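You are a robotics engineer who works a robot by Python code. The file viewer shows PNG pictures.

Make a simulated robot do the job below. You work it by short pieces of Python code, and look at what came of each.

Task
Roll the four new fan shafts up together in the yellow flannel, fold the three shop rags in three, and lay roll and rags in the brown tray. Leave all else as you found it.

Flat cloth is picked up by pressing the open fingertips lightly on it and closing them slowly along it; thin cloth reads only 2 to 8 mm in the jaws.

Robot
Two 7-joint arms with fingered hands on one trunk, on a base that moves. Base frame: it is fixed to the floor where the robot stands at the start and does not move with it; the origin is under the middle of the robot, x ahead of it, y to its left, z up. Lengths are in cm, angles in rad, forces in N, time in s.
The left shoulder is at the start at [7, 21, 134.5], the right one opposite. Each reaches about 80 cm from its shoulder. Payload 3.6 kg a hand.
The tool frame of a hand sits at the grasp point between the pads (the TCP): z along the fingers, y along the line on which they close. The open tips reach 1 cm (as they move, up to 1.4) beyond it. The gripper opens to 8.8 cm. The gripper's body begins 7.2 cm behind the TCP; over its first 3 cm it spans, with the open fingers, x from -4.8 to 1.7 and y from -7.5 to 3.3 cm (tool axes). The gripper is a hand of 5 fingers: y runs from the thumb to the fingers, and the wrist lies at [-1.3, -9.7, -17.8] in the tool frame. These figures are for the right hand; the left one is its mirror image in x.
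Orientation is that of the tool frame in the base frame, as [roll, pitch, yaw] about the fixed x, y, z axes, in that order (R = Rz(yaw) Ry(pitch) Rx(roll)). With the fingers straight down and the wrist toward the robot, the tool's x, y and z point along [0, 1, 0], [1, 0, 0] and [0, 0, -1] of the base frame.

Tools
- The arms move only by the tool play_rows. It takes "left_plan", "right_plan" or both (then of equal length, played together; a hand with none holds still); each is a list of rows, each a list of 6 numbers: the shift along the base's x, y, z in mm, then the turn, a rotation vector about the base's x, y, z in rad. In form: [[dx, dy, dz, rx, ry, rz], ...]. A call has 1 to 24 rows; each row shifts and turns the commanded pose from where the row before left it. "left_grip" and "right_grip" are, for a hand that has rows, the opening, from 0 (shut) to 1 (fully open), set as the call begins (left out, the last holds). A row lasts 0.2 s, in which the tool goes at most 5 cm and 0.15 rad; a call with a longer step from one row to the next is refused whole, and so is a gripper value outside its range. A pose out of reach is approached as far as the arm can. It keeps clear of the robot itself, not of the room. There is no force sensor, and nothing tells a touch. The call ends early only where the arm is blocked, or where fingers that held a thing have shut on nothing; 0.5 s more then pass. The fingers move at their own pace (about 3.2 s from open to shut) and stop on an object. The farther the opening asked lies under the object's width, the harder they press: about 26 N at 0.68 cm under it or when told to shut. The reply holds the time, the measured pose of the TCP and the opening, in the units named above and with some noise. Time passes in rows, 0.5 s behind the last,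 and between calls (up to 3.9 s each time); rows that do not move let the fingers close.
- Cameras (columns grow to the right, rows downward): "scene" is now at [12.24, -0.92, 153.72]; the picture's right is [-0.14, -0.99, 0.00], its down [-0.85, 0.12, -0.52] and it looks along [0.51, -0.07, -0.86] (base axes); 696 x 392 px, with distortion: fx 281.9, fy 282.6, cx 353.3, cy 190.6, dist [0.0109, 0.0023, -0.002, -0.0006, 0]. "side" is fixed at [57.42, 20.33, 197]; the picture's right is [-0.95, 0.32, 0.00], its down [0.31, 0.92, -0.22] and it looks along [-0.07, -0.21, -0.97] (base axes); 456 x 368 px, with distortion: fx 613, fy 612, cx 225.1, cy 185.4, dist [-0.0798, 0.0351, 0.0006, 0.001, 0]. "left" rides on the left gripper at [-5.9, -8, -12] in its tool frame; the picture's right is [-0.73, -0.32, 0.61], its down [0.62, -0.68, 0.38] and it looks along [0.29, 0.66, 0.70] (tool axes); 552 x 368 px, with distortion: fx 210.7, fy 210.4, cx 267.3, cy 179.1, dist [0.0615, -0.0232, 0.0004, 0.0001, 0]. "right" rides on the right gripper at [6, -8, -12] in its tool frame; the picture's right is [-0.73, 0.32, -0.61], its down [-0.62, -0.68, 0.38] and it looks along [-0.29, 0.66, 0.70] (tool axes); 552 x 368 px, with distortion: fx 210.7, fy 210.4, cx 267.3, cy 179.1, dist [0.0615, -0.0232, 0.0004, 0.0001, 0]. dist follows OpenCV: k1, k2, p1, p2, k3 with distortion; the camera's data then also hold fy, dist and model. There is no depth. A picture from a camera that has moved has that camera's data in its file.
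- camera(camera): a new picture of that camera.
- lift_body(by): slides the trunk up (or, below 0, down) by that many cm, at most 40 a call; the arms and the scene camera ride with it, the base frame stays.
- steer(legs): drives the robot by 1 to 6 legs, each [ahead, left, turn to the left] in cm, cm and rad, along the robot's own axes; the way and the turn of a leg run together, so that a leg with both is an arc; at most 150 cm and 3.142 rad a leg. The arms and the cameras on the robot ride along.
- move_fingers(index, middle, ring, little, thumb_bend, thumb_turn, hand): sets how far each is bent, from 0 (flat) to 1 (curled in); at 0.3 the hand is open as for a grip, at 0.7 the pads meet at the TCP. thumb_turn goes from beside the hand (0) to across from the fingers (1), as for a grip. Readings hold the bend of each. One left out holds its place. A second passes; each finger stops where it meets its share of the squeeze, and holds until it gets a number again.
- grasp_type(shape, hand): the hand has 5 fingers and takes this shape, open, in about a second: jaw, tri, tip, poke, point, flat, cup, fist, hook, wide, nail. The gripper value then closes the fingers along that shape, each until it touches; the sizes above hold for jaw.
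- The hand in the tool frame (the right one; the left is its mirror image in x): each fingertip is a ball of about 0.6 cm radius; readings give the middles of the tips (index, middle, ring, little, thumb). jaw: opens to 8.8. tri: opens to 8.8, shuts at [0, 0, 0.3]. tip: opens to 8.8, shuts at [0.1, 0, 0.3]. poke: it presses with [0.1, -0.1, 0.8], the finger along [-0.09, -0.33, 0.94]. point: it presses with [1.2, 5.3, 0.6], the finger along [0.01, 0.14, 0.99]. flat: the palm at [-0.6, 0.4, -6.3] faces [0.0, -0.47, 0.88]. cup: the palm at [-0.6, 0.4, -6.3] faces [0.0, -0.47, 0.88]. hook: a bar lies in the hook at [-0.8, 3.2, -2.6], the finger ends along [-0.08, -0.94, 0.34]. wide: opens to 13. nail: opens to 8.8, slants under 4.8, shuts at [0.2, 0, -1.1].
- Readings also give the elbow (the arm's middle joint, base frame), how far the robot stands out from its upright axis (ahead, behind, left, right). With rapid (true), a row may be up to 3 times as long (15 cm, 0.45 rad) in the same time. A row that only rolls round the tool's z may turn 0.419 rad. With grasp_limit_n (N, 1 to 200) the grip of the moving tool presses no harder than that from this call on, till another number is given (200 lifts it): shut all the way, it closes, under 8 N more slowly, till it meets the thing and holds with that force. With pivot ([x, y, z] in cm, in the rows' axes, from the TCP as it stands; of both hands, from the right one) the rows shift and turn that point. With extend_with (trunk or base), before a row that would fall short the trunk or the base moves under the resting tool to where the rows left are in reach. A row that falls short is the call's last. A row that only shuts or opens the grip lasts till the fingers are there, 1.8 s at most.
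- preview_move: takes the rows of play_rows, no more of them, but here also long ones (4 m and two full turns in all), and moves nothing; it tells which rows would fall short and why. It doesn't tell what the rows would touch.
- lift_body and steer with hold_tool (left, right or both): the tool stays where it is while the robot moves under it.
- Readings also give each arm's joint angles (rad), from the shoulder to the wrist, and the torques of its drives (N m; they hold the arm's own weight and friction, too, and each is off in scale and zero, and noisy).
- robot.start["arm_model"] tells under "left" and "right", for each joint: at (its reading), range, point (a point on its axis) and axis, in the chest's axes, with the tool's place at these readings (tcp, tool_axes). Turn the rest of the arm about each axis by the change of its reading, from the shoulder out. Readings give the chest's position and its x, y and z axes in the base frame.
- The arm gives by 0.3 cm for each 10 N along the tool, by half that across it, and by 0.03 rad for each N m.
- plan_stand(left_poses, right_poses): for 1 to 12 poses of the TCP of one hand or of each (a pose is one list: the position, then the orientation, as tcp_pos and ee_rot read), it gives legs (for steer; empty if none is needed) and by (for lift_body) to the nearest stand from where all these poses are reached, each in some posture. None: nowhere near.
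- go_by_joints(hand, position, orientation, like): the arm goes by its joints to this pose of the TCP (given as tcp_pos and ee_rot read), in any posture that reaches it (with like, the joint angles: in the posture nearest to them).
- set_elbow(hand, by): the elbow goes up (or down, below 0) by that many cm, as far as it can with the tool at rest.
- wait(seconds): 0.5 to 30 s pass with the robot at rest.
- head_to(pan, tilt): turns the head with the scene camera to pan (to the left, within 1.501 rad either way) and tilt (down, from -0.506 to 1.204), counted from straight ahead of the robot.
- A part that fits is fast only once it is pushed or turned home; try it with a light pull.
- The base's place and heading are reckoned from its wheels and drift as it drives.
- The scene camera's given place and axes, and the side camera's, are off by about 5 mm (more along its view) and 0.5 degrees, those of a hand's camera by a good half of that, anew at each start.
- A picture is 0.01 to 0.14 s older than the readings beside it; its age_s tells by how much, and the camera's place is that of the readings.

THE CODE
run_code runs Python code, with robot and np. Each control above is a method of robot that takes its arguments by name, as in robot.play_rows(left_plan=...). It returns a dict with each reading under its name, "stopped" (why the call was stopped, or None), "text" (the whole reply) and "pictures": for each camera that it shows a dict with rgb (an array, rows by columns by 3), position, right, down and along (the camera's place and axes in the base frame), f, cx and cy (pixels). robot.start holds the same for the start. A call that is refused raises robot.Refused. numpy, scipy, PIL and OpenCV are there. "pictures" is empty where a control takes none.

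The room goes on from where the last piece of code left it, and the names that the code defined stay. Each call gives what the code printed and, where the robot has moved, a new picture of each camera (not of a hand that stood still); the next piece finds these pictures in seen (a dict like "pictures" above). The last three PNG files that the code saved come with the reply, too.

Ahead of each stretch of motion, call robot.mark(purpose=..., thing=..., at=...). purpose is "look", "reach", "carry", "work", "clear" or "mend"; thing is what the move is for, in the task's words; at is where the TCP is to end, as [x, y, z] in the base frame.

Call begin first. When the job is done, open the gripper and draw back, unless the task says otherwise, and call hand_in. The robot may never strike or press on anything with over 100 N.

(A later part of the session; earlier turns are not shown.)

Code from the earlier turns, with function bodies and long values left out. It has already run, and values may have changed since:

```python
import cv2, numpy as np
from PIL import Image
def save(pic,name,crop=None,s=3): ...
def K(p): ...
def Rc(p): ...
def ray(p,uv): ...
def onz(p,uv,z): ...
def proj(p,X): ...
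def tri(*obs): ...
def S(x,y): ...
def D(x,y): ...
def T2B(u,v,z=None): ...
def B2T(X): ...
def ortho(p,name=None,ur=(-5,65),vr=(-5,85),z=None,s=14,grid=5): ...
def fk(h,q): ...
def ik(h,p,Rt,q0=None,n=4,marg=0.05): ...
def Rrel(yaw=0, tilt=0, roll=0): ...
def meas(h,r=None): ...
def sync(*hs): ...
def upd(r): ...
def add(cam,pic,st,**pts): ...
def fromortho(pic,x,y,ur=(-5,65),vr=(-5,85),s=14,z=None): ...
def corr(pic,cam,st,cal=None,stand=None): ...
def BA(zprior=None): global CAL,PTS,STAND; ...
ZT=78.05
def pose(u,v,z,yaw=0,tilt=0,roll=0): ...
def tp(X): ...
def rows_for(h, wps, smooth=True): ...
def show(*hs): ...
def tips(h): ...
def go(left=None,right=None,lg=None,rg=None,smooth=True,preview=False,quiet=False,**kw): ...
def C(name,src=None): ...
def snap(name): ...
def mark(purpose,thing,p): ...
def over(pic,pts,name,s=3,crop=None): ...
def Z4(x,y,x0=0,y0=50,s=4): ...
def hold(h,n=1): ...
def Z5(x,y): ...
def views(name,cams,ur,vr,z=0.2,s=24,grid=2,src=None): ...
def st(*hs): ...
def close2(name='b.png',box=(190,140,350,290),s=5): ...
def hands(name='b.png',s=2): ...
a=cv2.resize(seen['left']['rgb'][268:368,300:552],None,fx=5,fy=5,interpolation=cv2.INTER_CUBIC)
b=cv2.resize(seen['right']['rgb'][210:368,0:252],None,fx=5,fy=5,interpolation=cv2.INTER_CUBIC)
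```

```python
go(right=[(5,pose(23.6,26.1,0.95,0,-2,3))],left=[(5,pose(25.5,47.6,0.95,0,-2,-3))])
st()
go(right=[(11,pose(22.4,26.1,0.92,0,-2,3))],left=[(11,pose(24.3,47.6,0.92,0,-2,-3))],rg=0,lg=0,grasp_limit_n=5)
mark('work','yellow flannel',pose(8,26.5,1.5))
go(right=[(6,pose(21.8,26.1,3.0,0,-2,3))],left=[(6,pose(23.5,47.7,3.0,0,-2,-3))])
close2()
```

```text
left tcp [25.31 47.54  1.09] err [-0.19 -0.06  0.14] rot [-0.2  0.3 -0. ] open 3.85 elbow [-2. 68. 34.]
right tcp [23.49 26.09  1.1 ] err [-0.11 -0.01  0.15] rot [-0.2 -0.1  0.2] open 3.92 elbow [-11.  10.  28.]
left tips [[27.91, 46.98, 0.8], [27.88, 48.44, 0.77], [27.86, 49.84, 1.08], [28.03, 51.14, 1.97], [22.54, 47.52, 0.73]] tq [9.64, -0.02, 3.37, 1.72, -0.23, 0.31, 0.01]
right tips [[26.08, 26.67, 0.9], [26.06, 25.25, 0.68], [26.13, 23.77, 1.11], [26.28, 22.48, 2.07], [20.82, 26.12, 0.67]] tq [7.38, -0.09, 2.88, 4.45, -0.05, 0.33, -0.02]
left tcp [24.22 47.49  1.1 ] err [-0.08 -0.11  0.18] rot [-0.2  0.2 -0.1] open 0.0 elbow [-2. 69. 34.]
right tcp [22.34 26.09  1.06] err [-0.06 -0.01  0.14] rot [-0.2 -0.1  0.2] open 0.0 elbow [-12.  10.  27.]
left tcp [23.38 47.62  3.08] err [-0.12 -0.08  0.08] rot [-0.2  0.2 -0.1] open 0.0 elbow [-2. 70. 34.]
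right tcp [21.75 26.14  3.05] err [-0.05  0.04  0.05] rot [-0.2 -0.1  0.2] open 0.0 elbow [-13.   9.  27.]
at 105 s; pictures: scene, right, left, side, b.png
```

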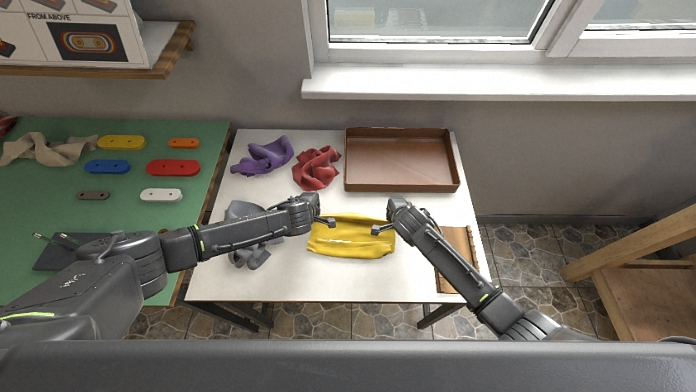

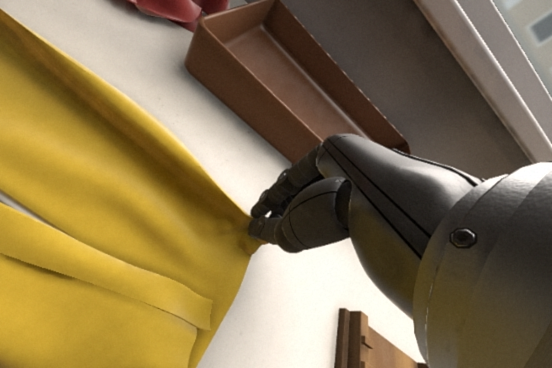

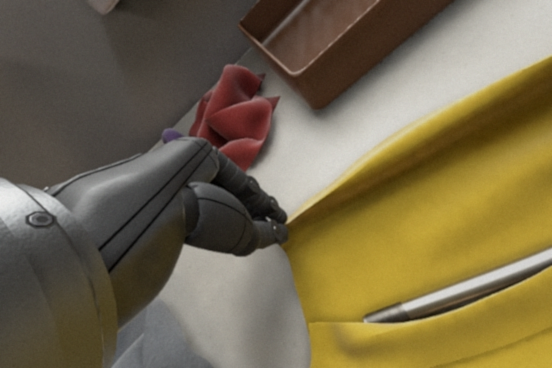

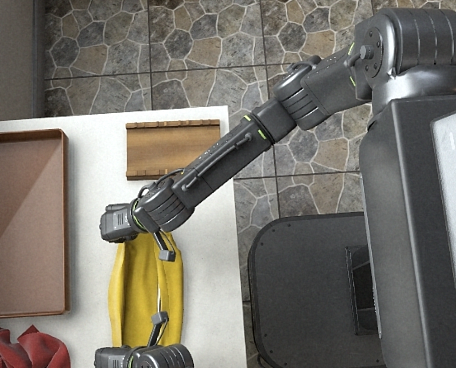

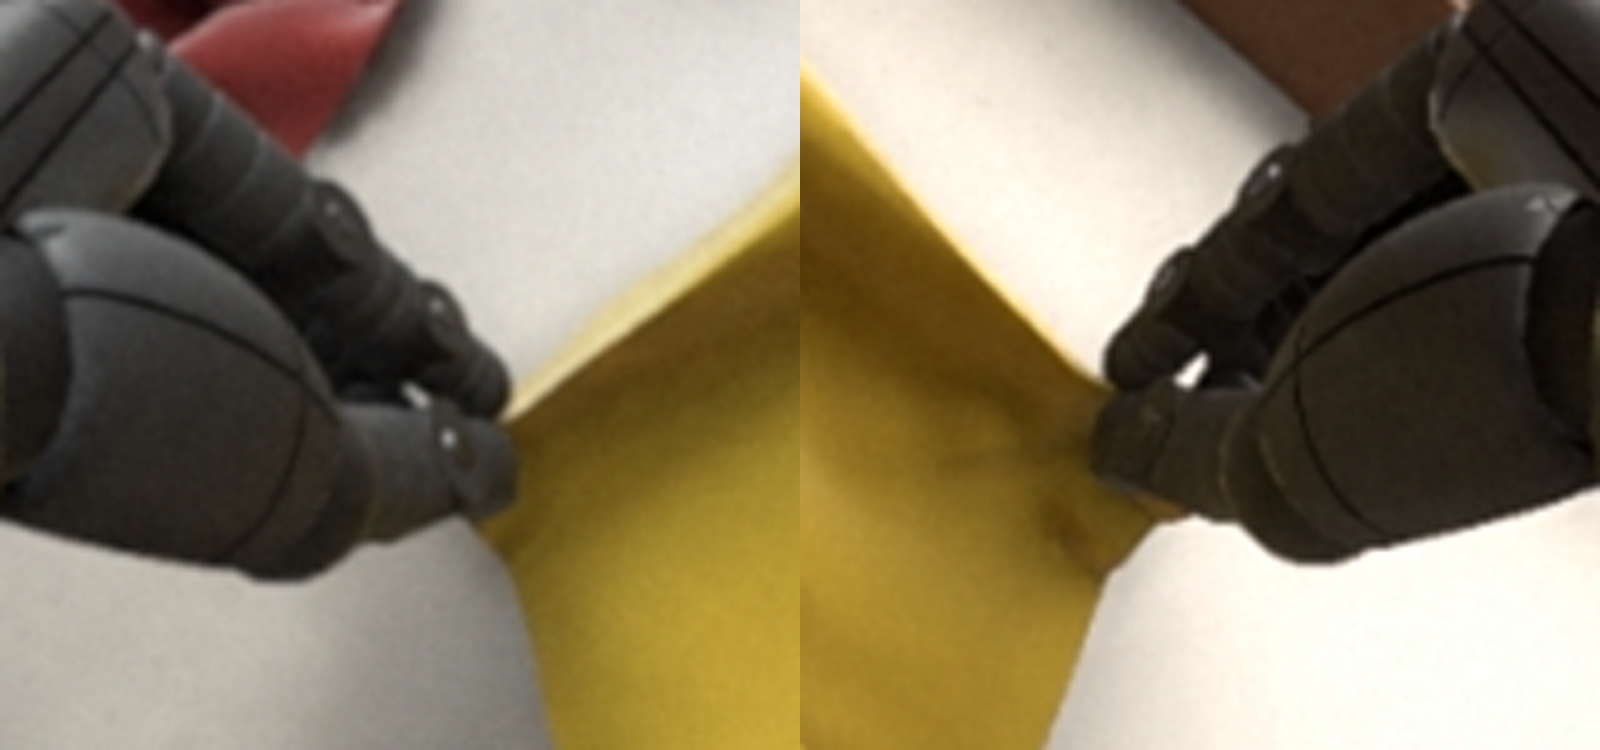

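```python
def both(wps,vr,vl,dl=0):
    # wps: (n,u,z,tilt) ; vr,vl lists or scalars
    R_=[];L_=[]
    for i,(n,u,z,t) in enumerate(wps):
        f=lambda a:a[i] if isinstance(a,(list,tuple)) else a
        R_.append((n,pose(u,f(vr),z,0,t,3)));L_.append((n,pose(u+f(dl),f(vl),z,0,t,-3)))
    return dict(right=R_,left=L_)
go(**both([(4,20.0,6.8,-2),(4,15.2,9.2,-2),(4,10.2,6.8,-2),(5,7.6,2.2,-2)],[26.3,26.6,26.9,27.1],[47.9,48.2,48.5,48.7],[1.2,0.6,0.2,0]))
hands()
ortho(snap('side'),'a.png',(0,24),(20,52),ZT+.7,s=22,grid=2)
```

```text
left tcp [ 7.48 48.58  2.27] err [-0.12 -0.12  0.07] rot [-0.2  0.2 -0.1] open 0.0 elbow [-10.  76.  33.]
right tcp [ 7.54 27.1   2.25] err [-0.06  0.    0.05] rot [-0.2 -0.1  0.2] open 0.0 elbow [-24.   6.  28.]
at 110 s; pictures: scene, right, left, side, b.png, a.png
```

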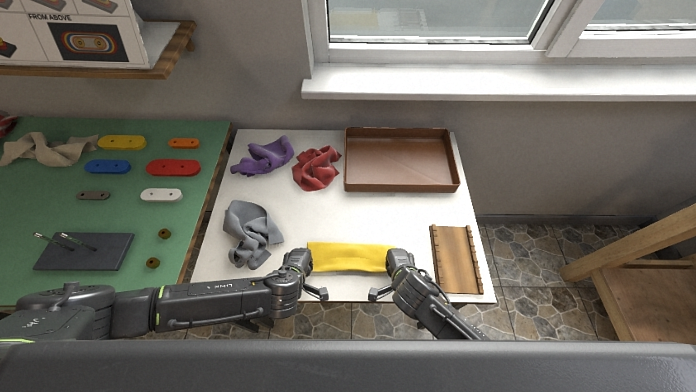

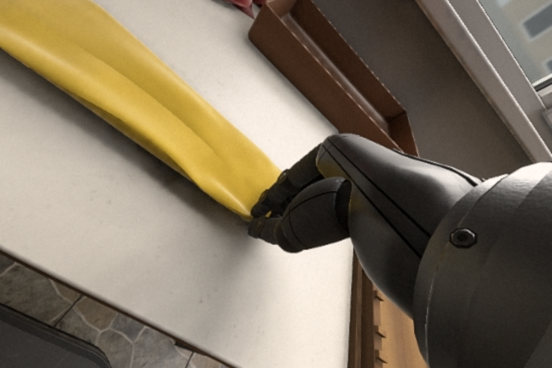

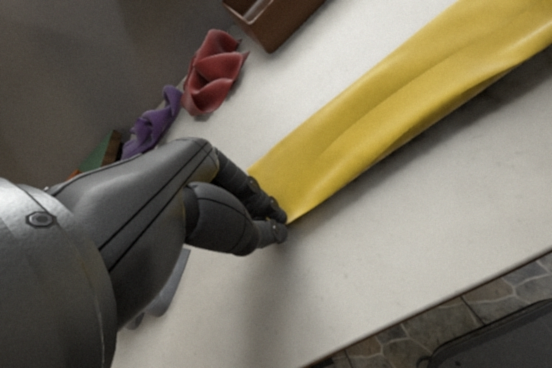

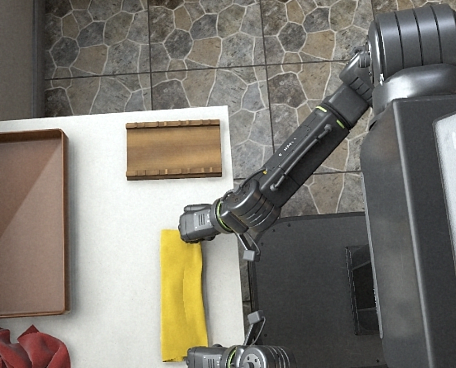

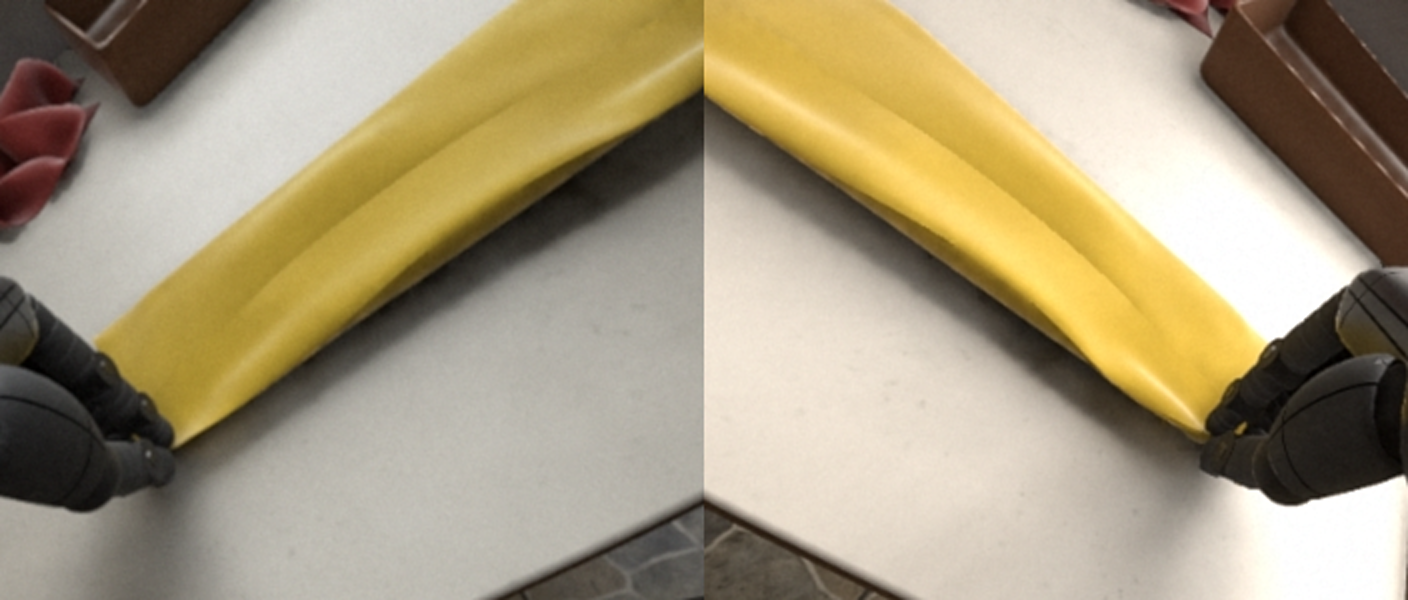

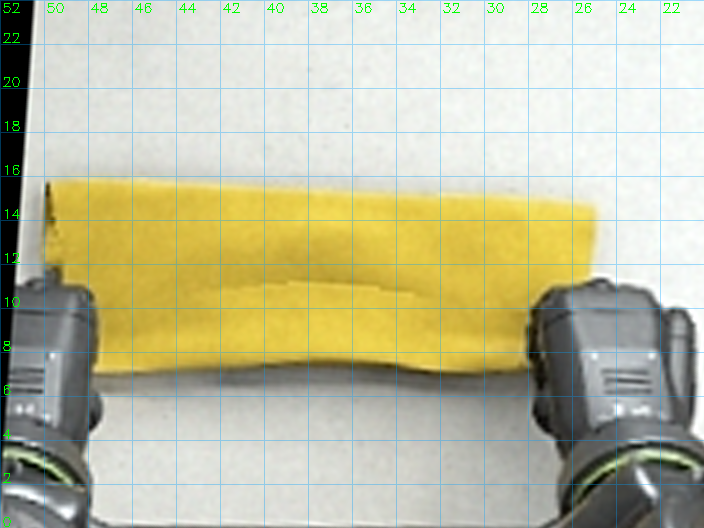

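```python
go(**both([(4,7.0,1.2,6)],27.1,48.7),quiet=True)
go(**both([(3,6.2,1.25,8),(6,3.0,1.2,8),(3,1.6,2.4,8)],27.1,48.7),lg=1.3,rg=1.3)
hands()
ortho(snap('side'),'a.png',(0,24),(20,52),ZT+.3,s=22,grid=2)
```

```text
left tcp [ 1.49 48.62  2.48] err [-0.11 -0.08  0.08] rot [-0.1 -0.1  0. ] open 1.33 elbow [-11.  77.  34.]
right tcp [ 1.55 27.05  2.49] err [-0.05 -0.05  0.09] rot [-0.1 -0.   0.2] open 1.37 elbow [-26.   5.  28.]
at 114 s; pictures: scene, right, left, side, b.png, a.png
```

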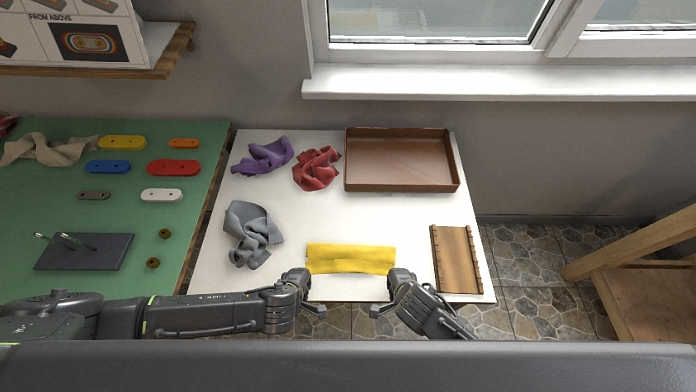

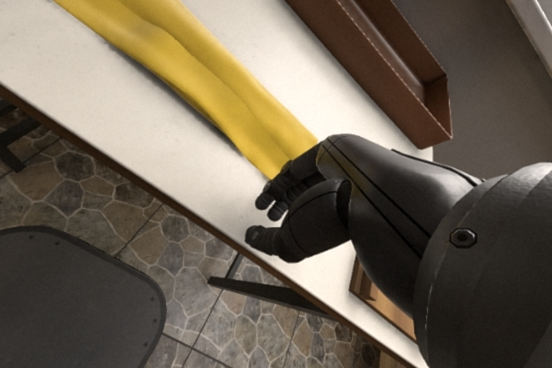

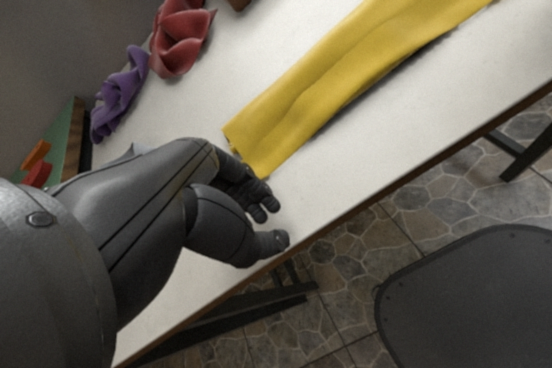

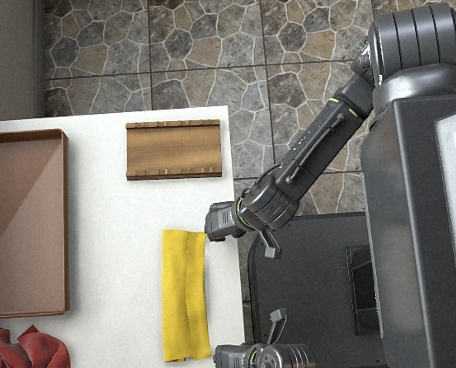

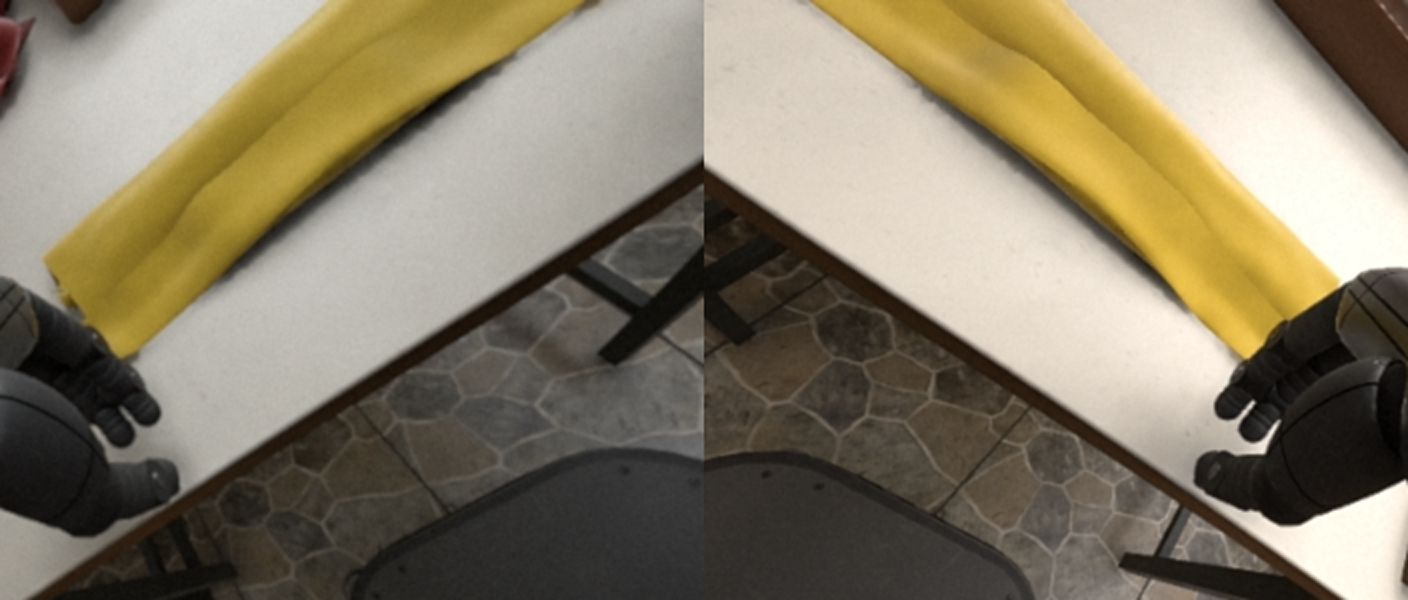

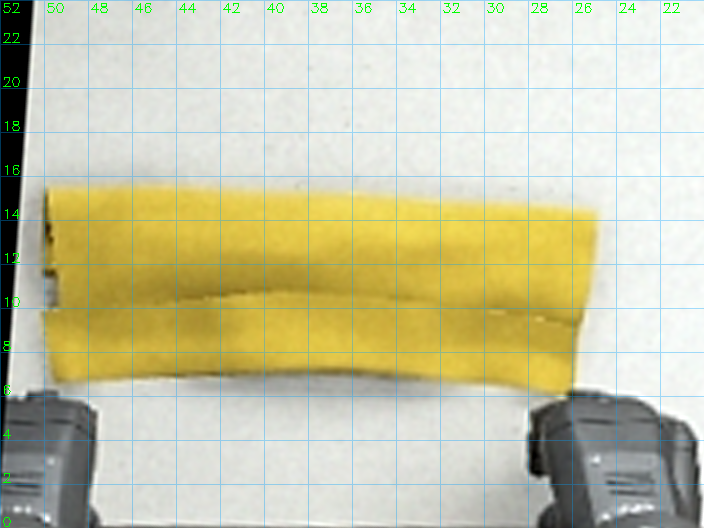

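```python
mark('mend','yellow flannel',pose(2.5,30.5,1.3))
def PR(u,v,z,y=14,t=10,r=3): return pose(u,v,z,y,t,r)
def PL(u,v,z,y=14,t=10,r=3): return pose(u,v,z,-y,t,-r)
go(right=[(4,PR(6.0,29.8,3.0,10)),(3,PR(7.7,30.8,2.3)),(3,PR(7.75,30.8,1.3))],left=[(4,PL(6.3,46.2,3.0,10)),(3,PL(8.1,45.3,2.3)),(3,PL(8.15,45.3,1.3))])
st()
```

```text
left tcp [ 8.03 45.18  1.42] err [-0.12 -0.12  0.12] rot [-0.1  0.1  0.2] open 1.33 elbow [-6. 74. 34.]
right tcp [ 7.69 30.81  1.45] err [-0.06  0.01  0.15] rot [-0.1  0.1 -0.1] open 1.37 elbow [-18.   7.  27.]
left tips [[9.09, 44.39, 0.94], [9.33, 45.73, 0.94], [9.78, 47.14, 0.99], [10.53, 48.39, 1.93], [6.81, 45.48, 1.47]] tq [6.55, 0.85, 3.39, 3.01, -0.31, 0.18, 0.0]
right tips [[8.73, 31.66, 0.96], [8.87, 30.23, 0.9], [9.46, 28.87, 1.03], [10.15, 27.66, 1.95], [6.28, 30.45, 1.51]] tq [3.22, -0.32, 2.51, 5.09, -0.13, 0.37, 0.04]
at 117 s; pictures: scene, right, left, side
```

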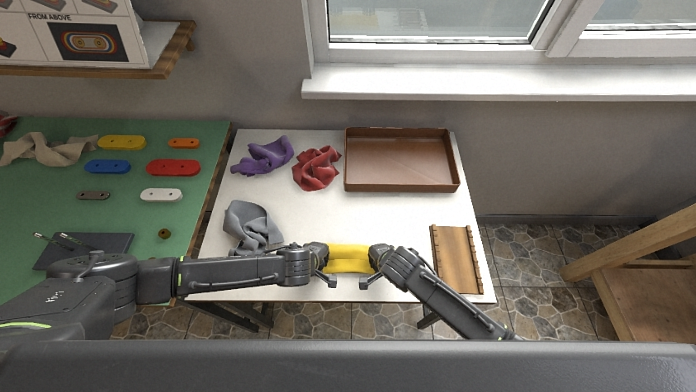

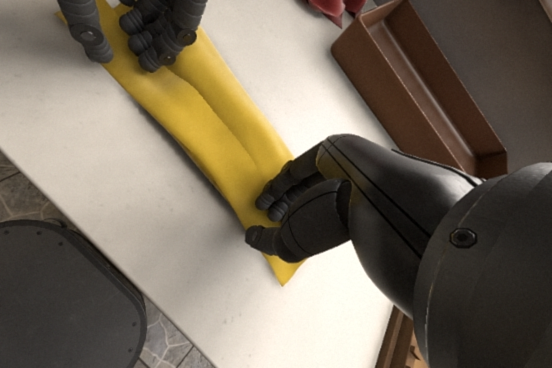

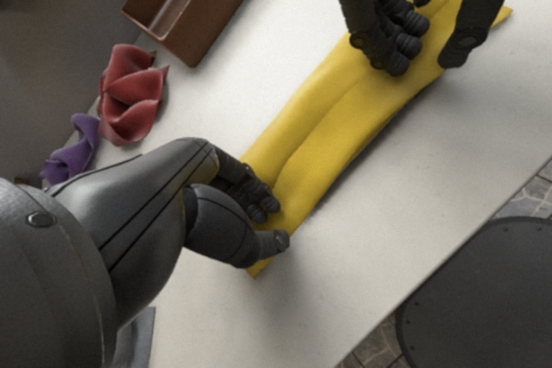

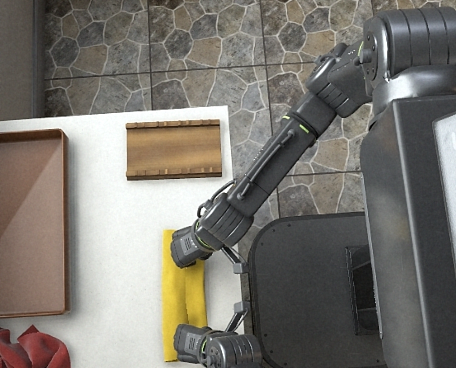

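```python
go(right=[(5,PR(4.6,30.7,1.2)),(5,PR(1.9,30.6,1.15)),(3,PR(0.8,30.6,2.6))],left=[(5,PL(5.0,45.4,1.2)),(5,PL(2.2,45.5,1.15)),(3,PL(1.1,45.5,2.6))])
hands()
ortho(snap('side'),'a.png',(0,24),(20,52),ZT+.3,s=22,grid=2)
```

```text
left tcp [ 1.   45.41  2.7 ] err [-0.1  -0.09  0.1 ] rot [-0.1  0.1  0.2] open 1.33 elbow [-9. 76. 34.]
right tcp [ 0.77 30.58  2.7 ] err [-0.03 -0.02  0.1 ] rot [-0.1  0.1 -0.1] open 1.37 elbow [-23.   5.  28.]
at 120 s; pictures: scene, right, left, side, b.png, a.png
```

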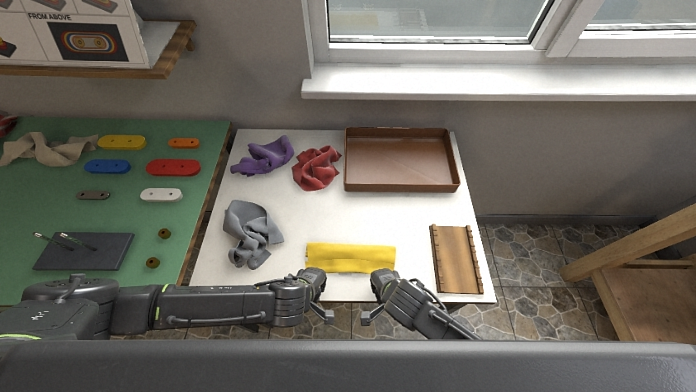

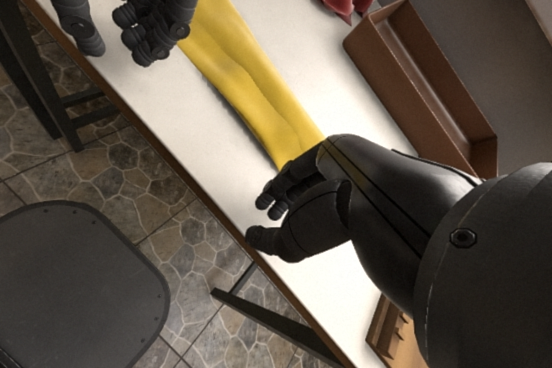

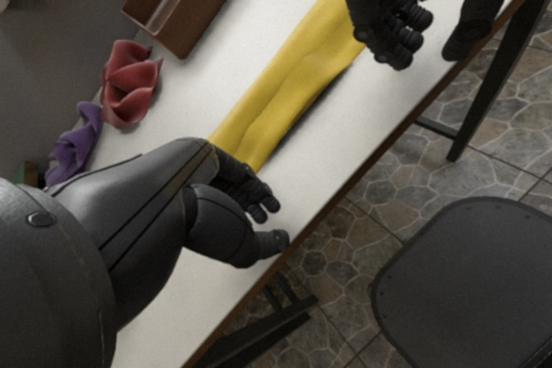

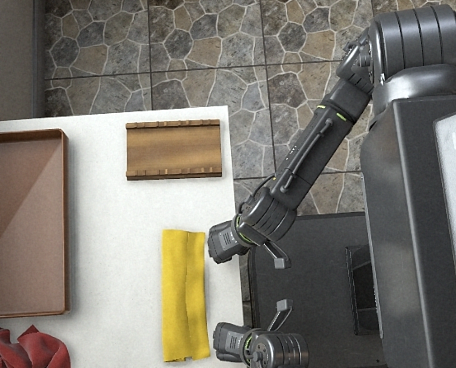

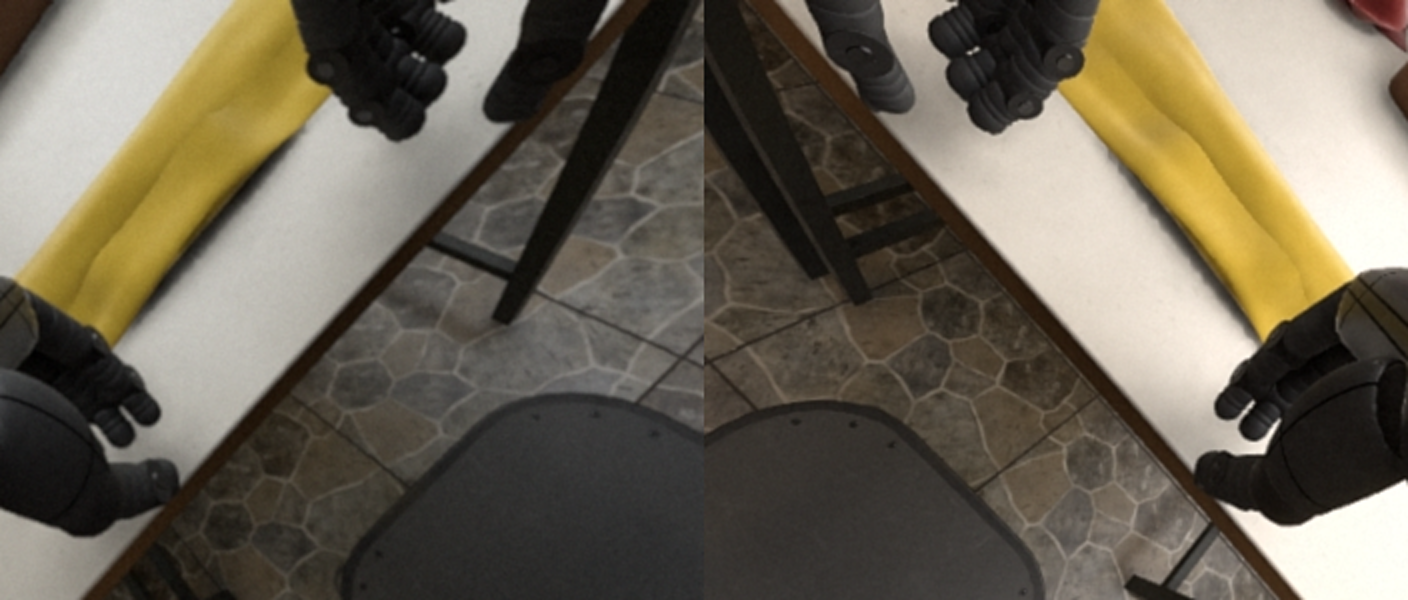

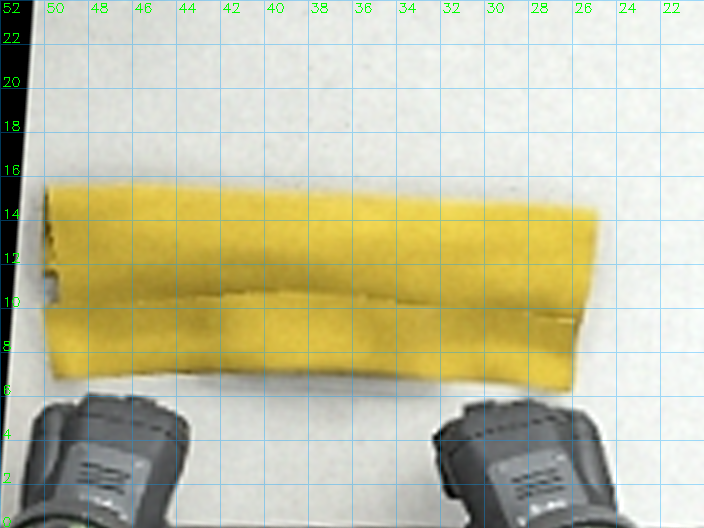

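```python
go(right=[(5,PR(6.8,30.7,2.7)),(3,PR(7.8,30.8,1.7)),(2,PR(7.8,30.8,1.0))],left=[(5,PL(7.2,45.3,2.7)),(3,PL(8.2,45.3,1.7)),(2,PL(8.2,45.3,1.0))])
st()
go(right=[(8,PR(4.3,30.7,0.98))],left=[(8,PL(4.7,45.4,0.98))])
st();hands()
```

```text
left tcp [ 8.01 45.2   1.22] err [-0.19 -0.1   0.22] rot [-0.1  0.   0.2] open 1.33 elbow [-6. 74. 34.]
right tcp [ 7.7  30.85  1.25] err [-0.1   0.05  0.25] rot [ 0.  -0.  -0.1] open 1.37 elbow [-18.   7.  27.]
left tips [[9.06, 44.41, 0.74], [9.3, 45.75, 0.74], [9.75, 47.16, 0.8], [10.5, 48.42, 1.73], [6.78, 45.5, 1.27]] tq [5.78, 1.29, 2.76, 2.36, -0.15, 0.23, 0.02]
right tips [[8.74, 31.71, 0.76], [9.0, 30.32, 0.74], [9.47, 28.91, 0.84], [10.16, 27.7, 1.75], [6.29, 30.5, 1.31]] tq [2.97, 0.04, 2.27, 4.23, -0.11, 0.22, 0.04]
left tcp [ 4.65 45.28  1.2 ] err [-0.05 -0.12  0.22] rot [-0.1 -0.   0.1] open 1.33 elbow [-7. 74. 34.]
right tcp [ 4.32 30.76  1.23] err [0.02 0.06 0.25] rot [ 0.1 -0.1 -0. ] open 1.4 elbow [-21.   6.  27.]
left tips [[5.69, 44.43, 0.76], [5.84, 45.85, 0.6], [6.39, 47.24, 0.78], [7.15, 48.49, 1.71], [3.42, 45.59, 1.25]] tq [5.08, 1.59, 1.75, 2.73, 0.14, 0.12, -0.01]
right tips [[5.36, 31.61, 0.74], [5.71, 30.11, 0.61], [6.09, 28.81, 0.82], [6.79, 27.6, 1.74], [2.92, 30.4, 1.29]] tq [1.26, 0.9, 1.78, 4.45, 0.19, 0.04, 0.0]
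at 125 s; pictures: scene, right, left, side, b.png
```

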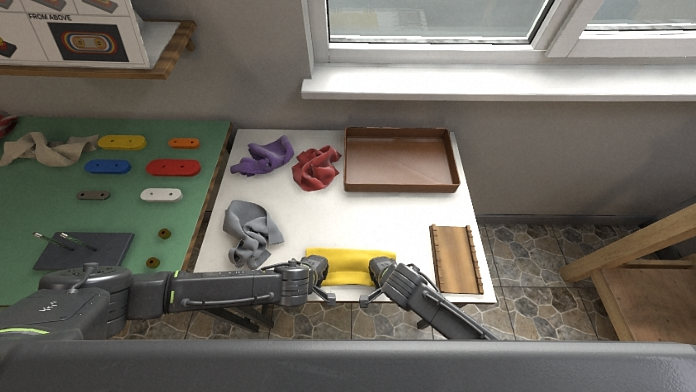

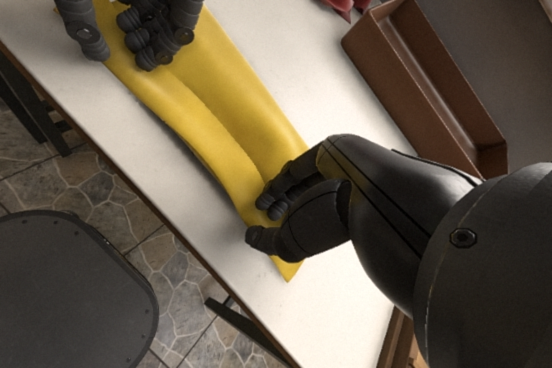

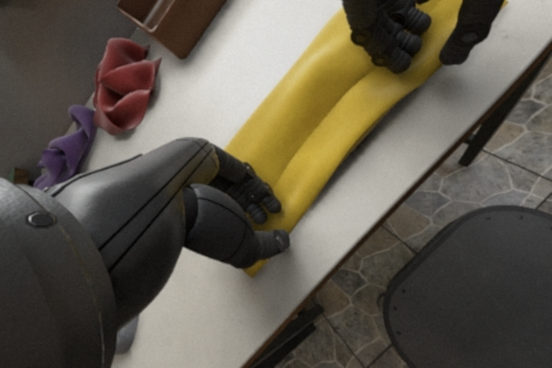

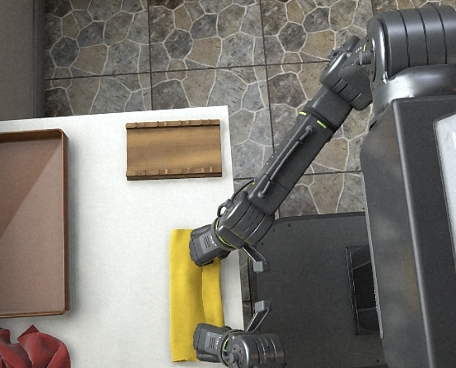

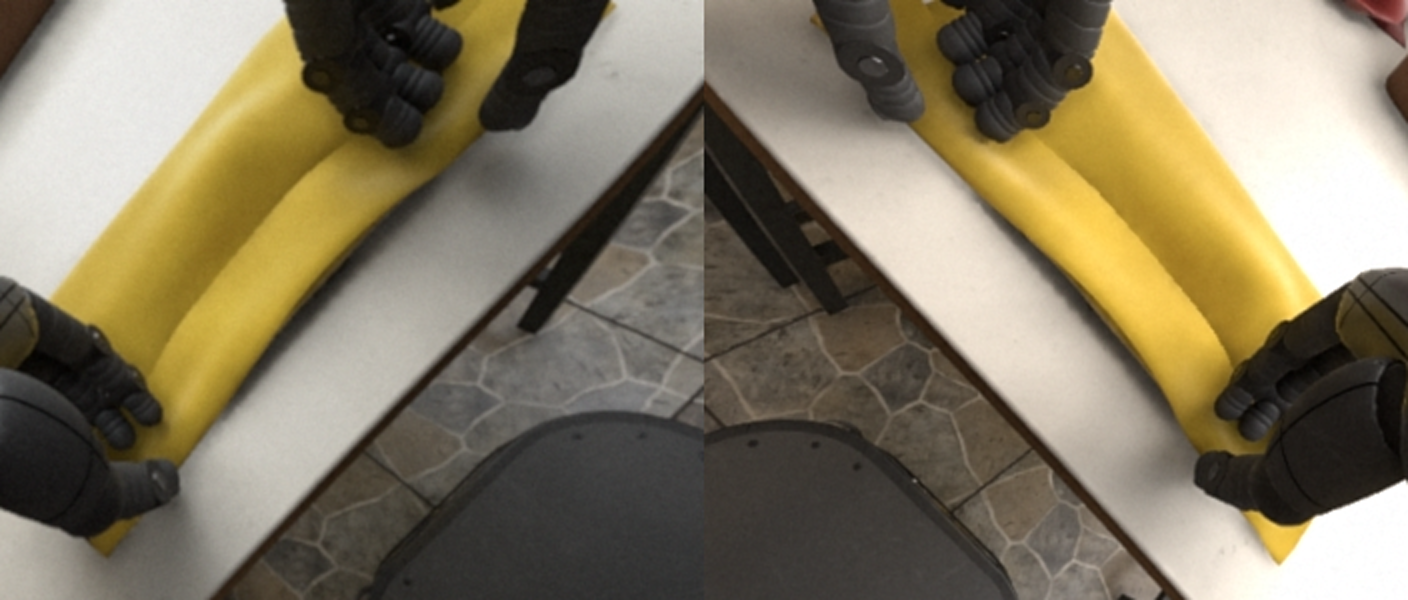

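```python
mark('reach','roll',pose(11,31,1.0))
go(right=[(3,PR(4.9,30.7,3.2,12,7)),(7,PR(10.8,30.9,3.6,6,-2))],left=[(3,PL(5.3,45.4,3.2,12,7)),(7,PL(11.3,45.0,3.6,6,-2))],lg=5.4,rg=5.4)
hands()
views('a.png',[snap('side'),snap('left'),snap('right')],(0,18),(22,53),z=.6,s=22)
```

```text
left tcp [11.16 44.94  3.79] err [-0.14 -0.06  0.19] rot [ 0.1  0.3 -0.1] open 5.47 elbow [-7. 74. 33.]
right tcp [10.7  30.92  3.7 ] err [-0.1   0.02  0.1 ] rot [-0.1  0.2  0.2] open 5.44 elbow [-20.   8.  27.]
at 128 s; pictures: scene, right, left, side, b.png, a.png
```

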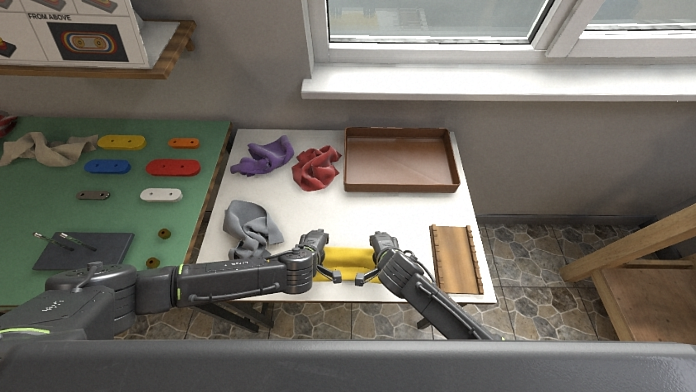

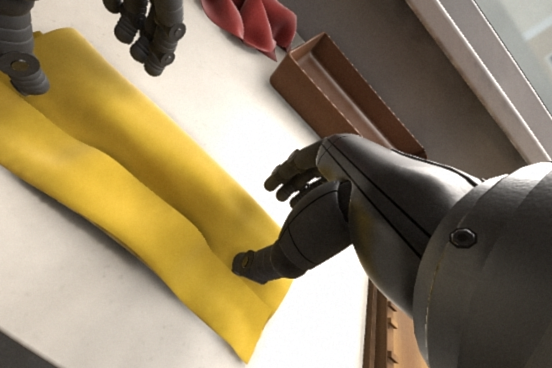

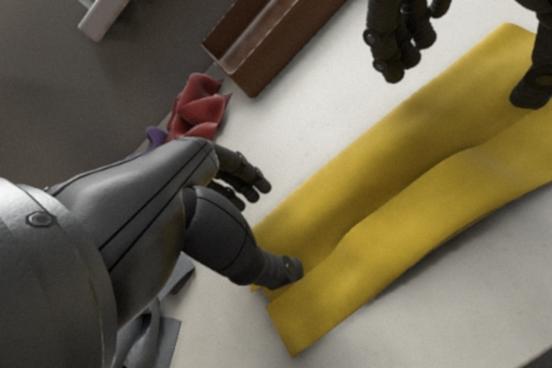

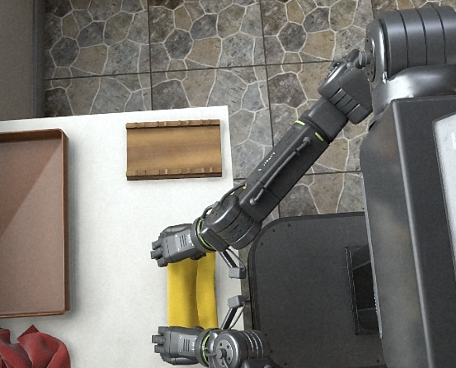

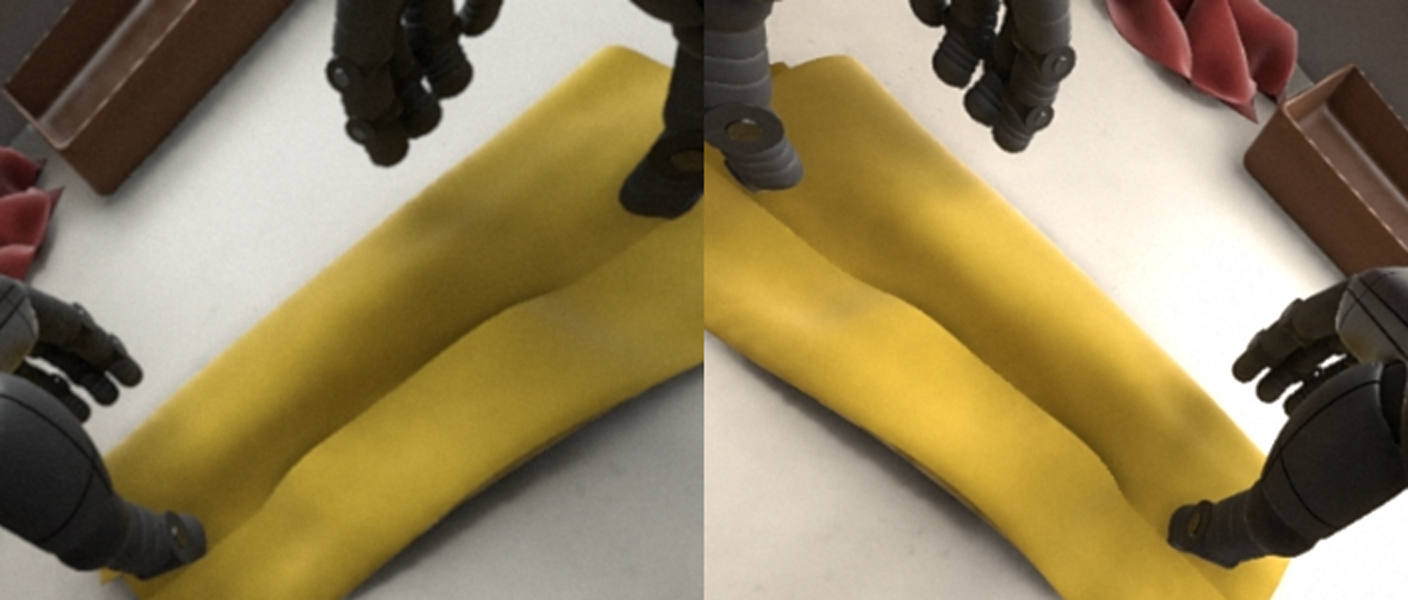

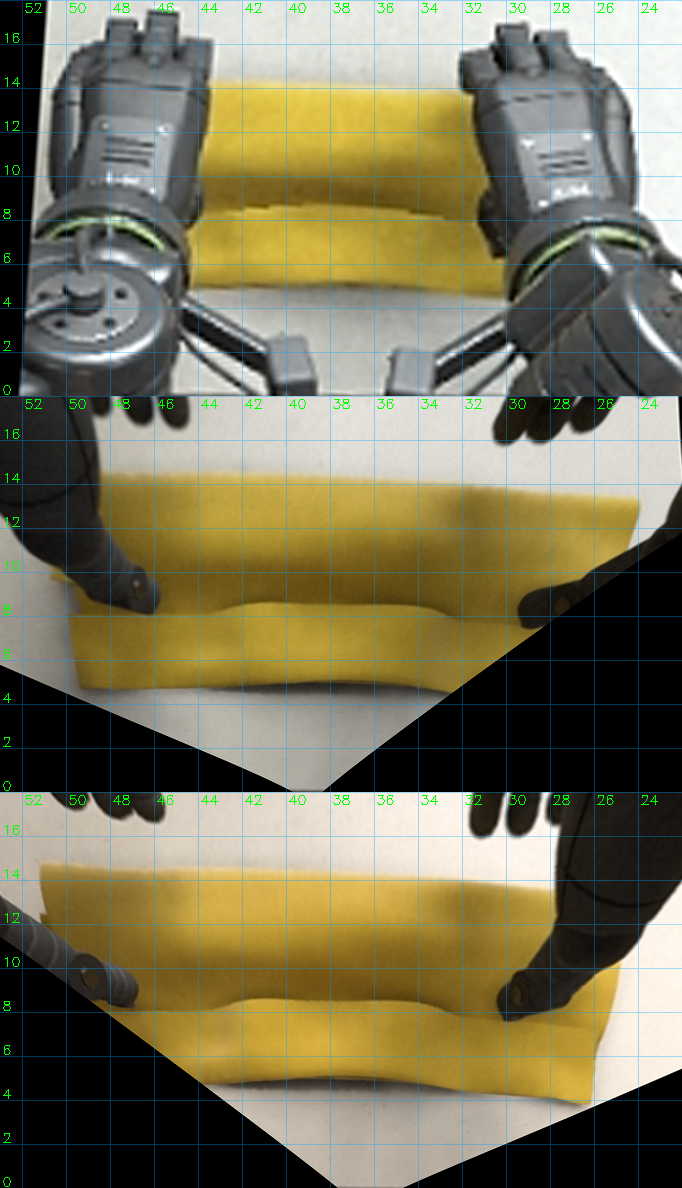

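```python
go(right=[(3,PR(11.9,31.2,2.4,6,-2)),(4,PR(11.9,31.2,1.02,6,-2))],left=[(3,PL(12.5,44.9,2.4,6,-2)),(4,PL(12.5,44.9,1.02,6,-2))])
st()
go(right=hold('right',9),left=hold('left',9),lg=0,rg=0,grasp_limit_n=7.5)
st();hands()
```

```text
left tcp [12.29 44.85  1.2 ] err [-0.21 -0.05  0.18] rot [ 0.1  0.3 -0.1] open 5.47 elbow [-7. 72. 32.]
right tcp [11.8  31.23  1.16] err [-0.1   0.03  0.14] rot [-0.1  0.2  0.2] open 5.44 elbow [-19.   9.  26.]
left tips [[15.54, 44.05, 1.03], [15.83, 45.53, 1.03], [15.83, 46.76, 1.22], [16.19, 48.03, 2.11], [8.92, 45.19, 0.82]] tq [6.32, 0.57, 3.29, 3.32, -0.47, 0.16, 0.0]
right tips [[15.01, 32.05, 0.99], [15.18, 30.7, 0.92], [15.42, 29.27, 1.16], [15.68, 27.95, 2.08], [8.41, 30.9, 0.79]] tq [3.92, -0.96, 2.19, 5.48, -0.22, 0.43, 0.02]
left tcp [12.32 44.81  1.37] err [-0.18 -0.09  0.35] rot [ 0.   0.2 -0.1] open 3.02 elbow [-7. 72. 33.]
right tcp [11.87 31.24  1.37] err [-0.03  0.04  0.35] rot [-0.1  0.1  0.3] open 3.2 elbow [-19.   9.  26.]
left tips [[13.57, 44.17, 1.0], [13.58, 45.52, 0.94], [13.0, 47.19, 1.21], [13.29, 48.37, 2.23], [8.67, 45.24, 1.12]] tq [5.07, 1.37, 1.83, 2.1, 0.07, -0.17, -0.1]
right tips [[12.89, 31.88, 1.1], [12.91, 30.53, 1.11], [12.68, 29.04, 1.15], [12.82, 27.72, 2.25], [7.95, 30.91, 1.08]] tq [2.19, 0.41, 1.65, 3.28, 0.01, -0.15, -0.05]
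at 134 s; pictures: scene, right, left, side, b.png
```

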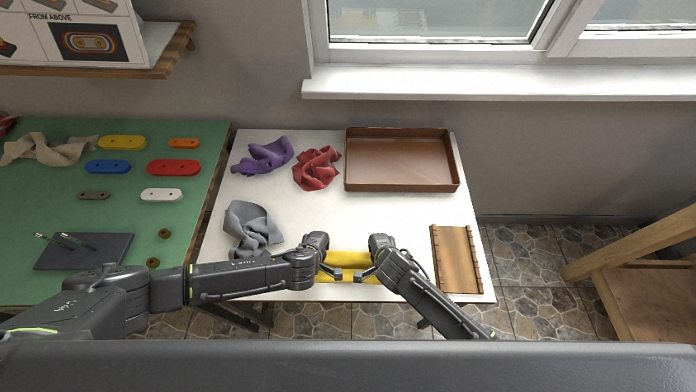

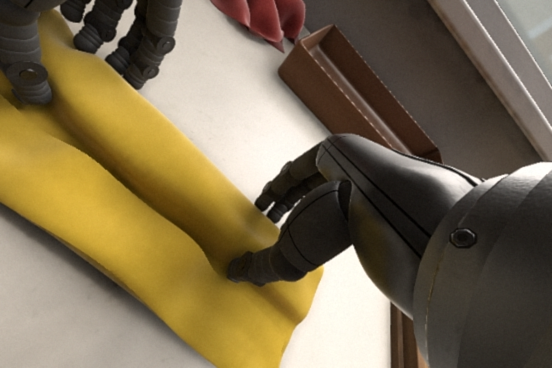

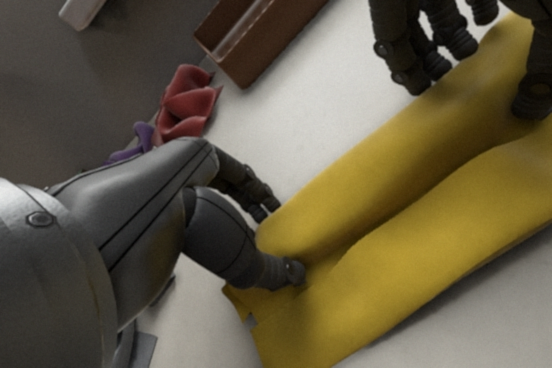

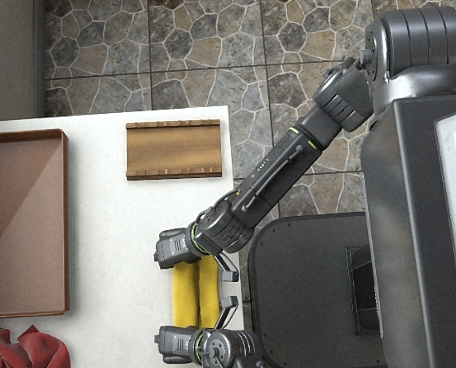

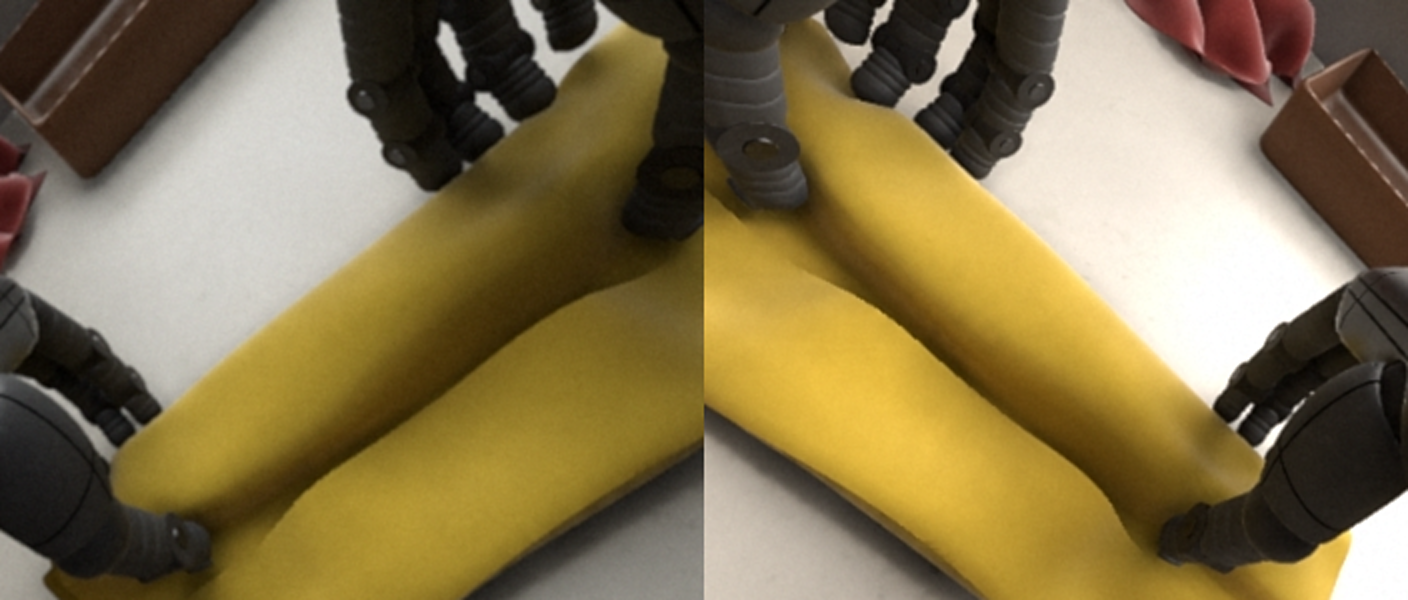

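```python
go(right=[(3,PR(10.6,31.2,1.15,6,0)),(2,PR(10.5,31.2,0.85,6,0))],left=[(3,PL(11.4,44.8,1.15,6,0)),(2,PL(11.3,44.8,0.82,6,0))],lg=4.2,rg=4.2)
st()
go(right=hold('right',5),left=hold('left',5),lg=0,rg=0,grasp_limit_n=7.5)
st();hands()
```

```text
left tcp [11.19 44.78  1.04] err [-0.11 -0.02  0.22] rot [-0.2 -0.3 -0.2] open 4.25 elbow [-7. 72. 32.]
right tcp [10.41 31.23  1.06] err [-0.09  0.03  0.21] rot [0.1 0.1 0.1] open 4.21 elbow [-20.   9.  26.]
left tips [[13.96, 43.98, 0.78], [13.97, 45.37, 0.7], [14.12, 46.81, 0.98], [14.49, 48.08, 1.87], [8.53, 45.06, 0.76]] tq [5.79, 0.88, 3.04, 2.73, -0.22, 0.09, -0.01]
right tips [[13.04, 32.14, 0.66], [13.18, 30.66, 0.55], [13.36, 29.13, 0.94], [13.74, 27.89, 1.85], [7.59, 30.88, 0.82]] tq [2.51, -0.84, 1.35, 5.1, -0.03, 0.2, 0.02]
left tcp [11.15 44.71  1.08] err [-0.15 -0.09  0.26] rot [-0.2 -0.2 -0.1] open 3.42 elbow [-7. 72. 32.]
right tcp [10.39 31.24  1.18] err [-0.11  0.04  0.33] rot [0.1 0.1 0.3] open 3.46 elbow [-20.   9.  26.]
left tips [[13.05, 43.85, 0.86], [13.2, 45.35, 0.77], [12.65, 46.97, 0.98], [12.8, 48.22, 1.91], [7.97, 45.0, 0.92]] tq [6.13, 0.87, 2.01, 2.92, -0.02, 0.22, -0.03]
right tips [[12.56, 32.03, 0.9], [12.45, 30.59, 0.72], [12.32, 29.14, 1.0], [12.44, 27.79, 2.0], [7.51, 30.94, 0.99]] tq [2.6, -0.46, 1.55, 4.16, 0.12, 0.11, -0.02]
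at 138 s; pictures: scene, right, left, side, b.png
```

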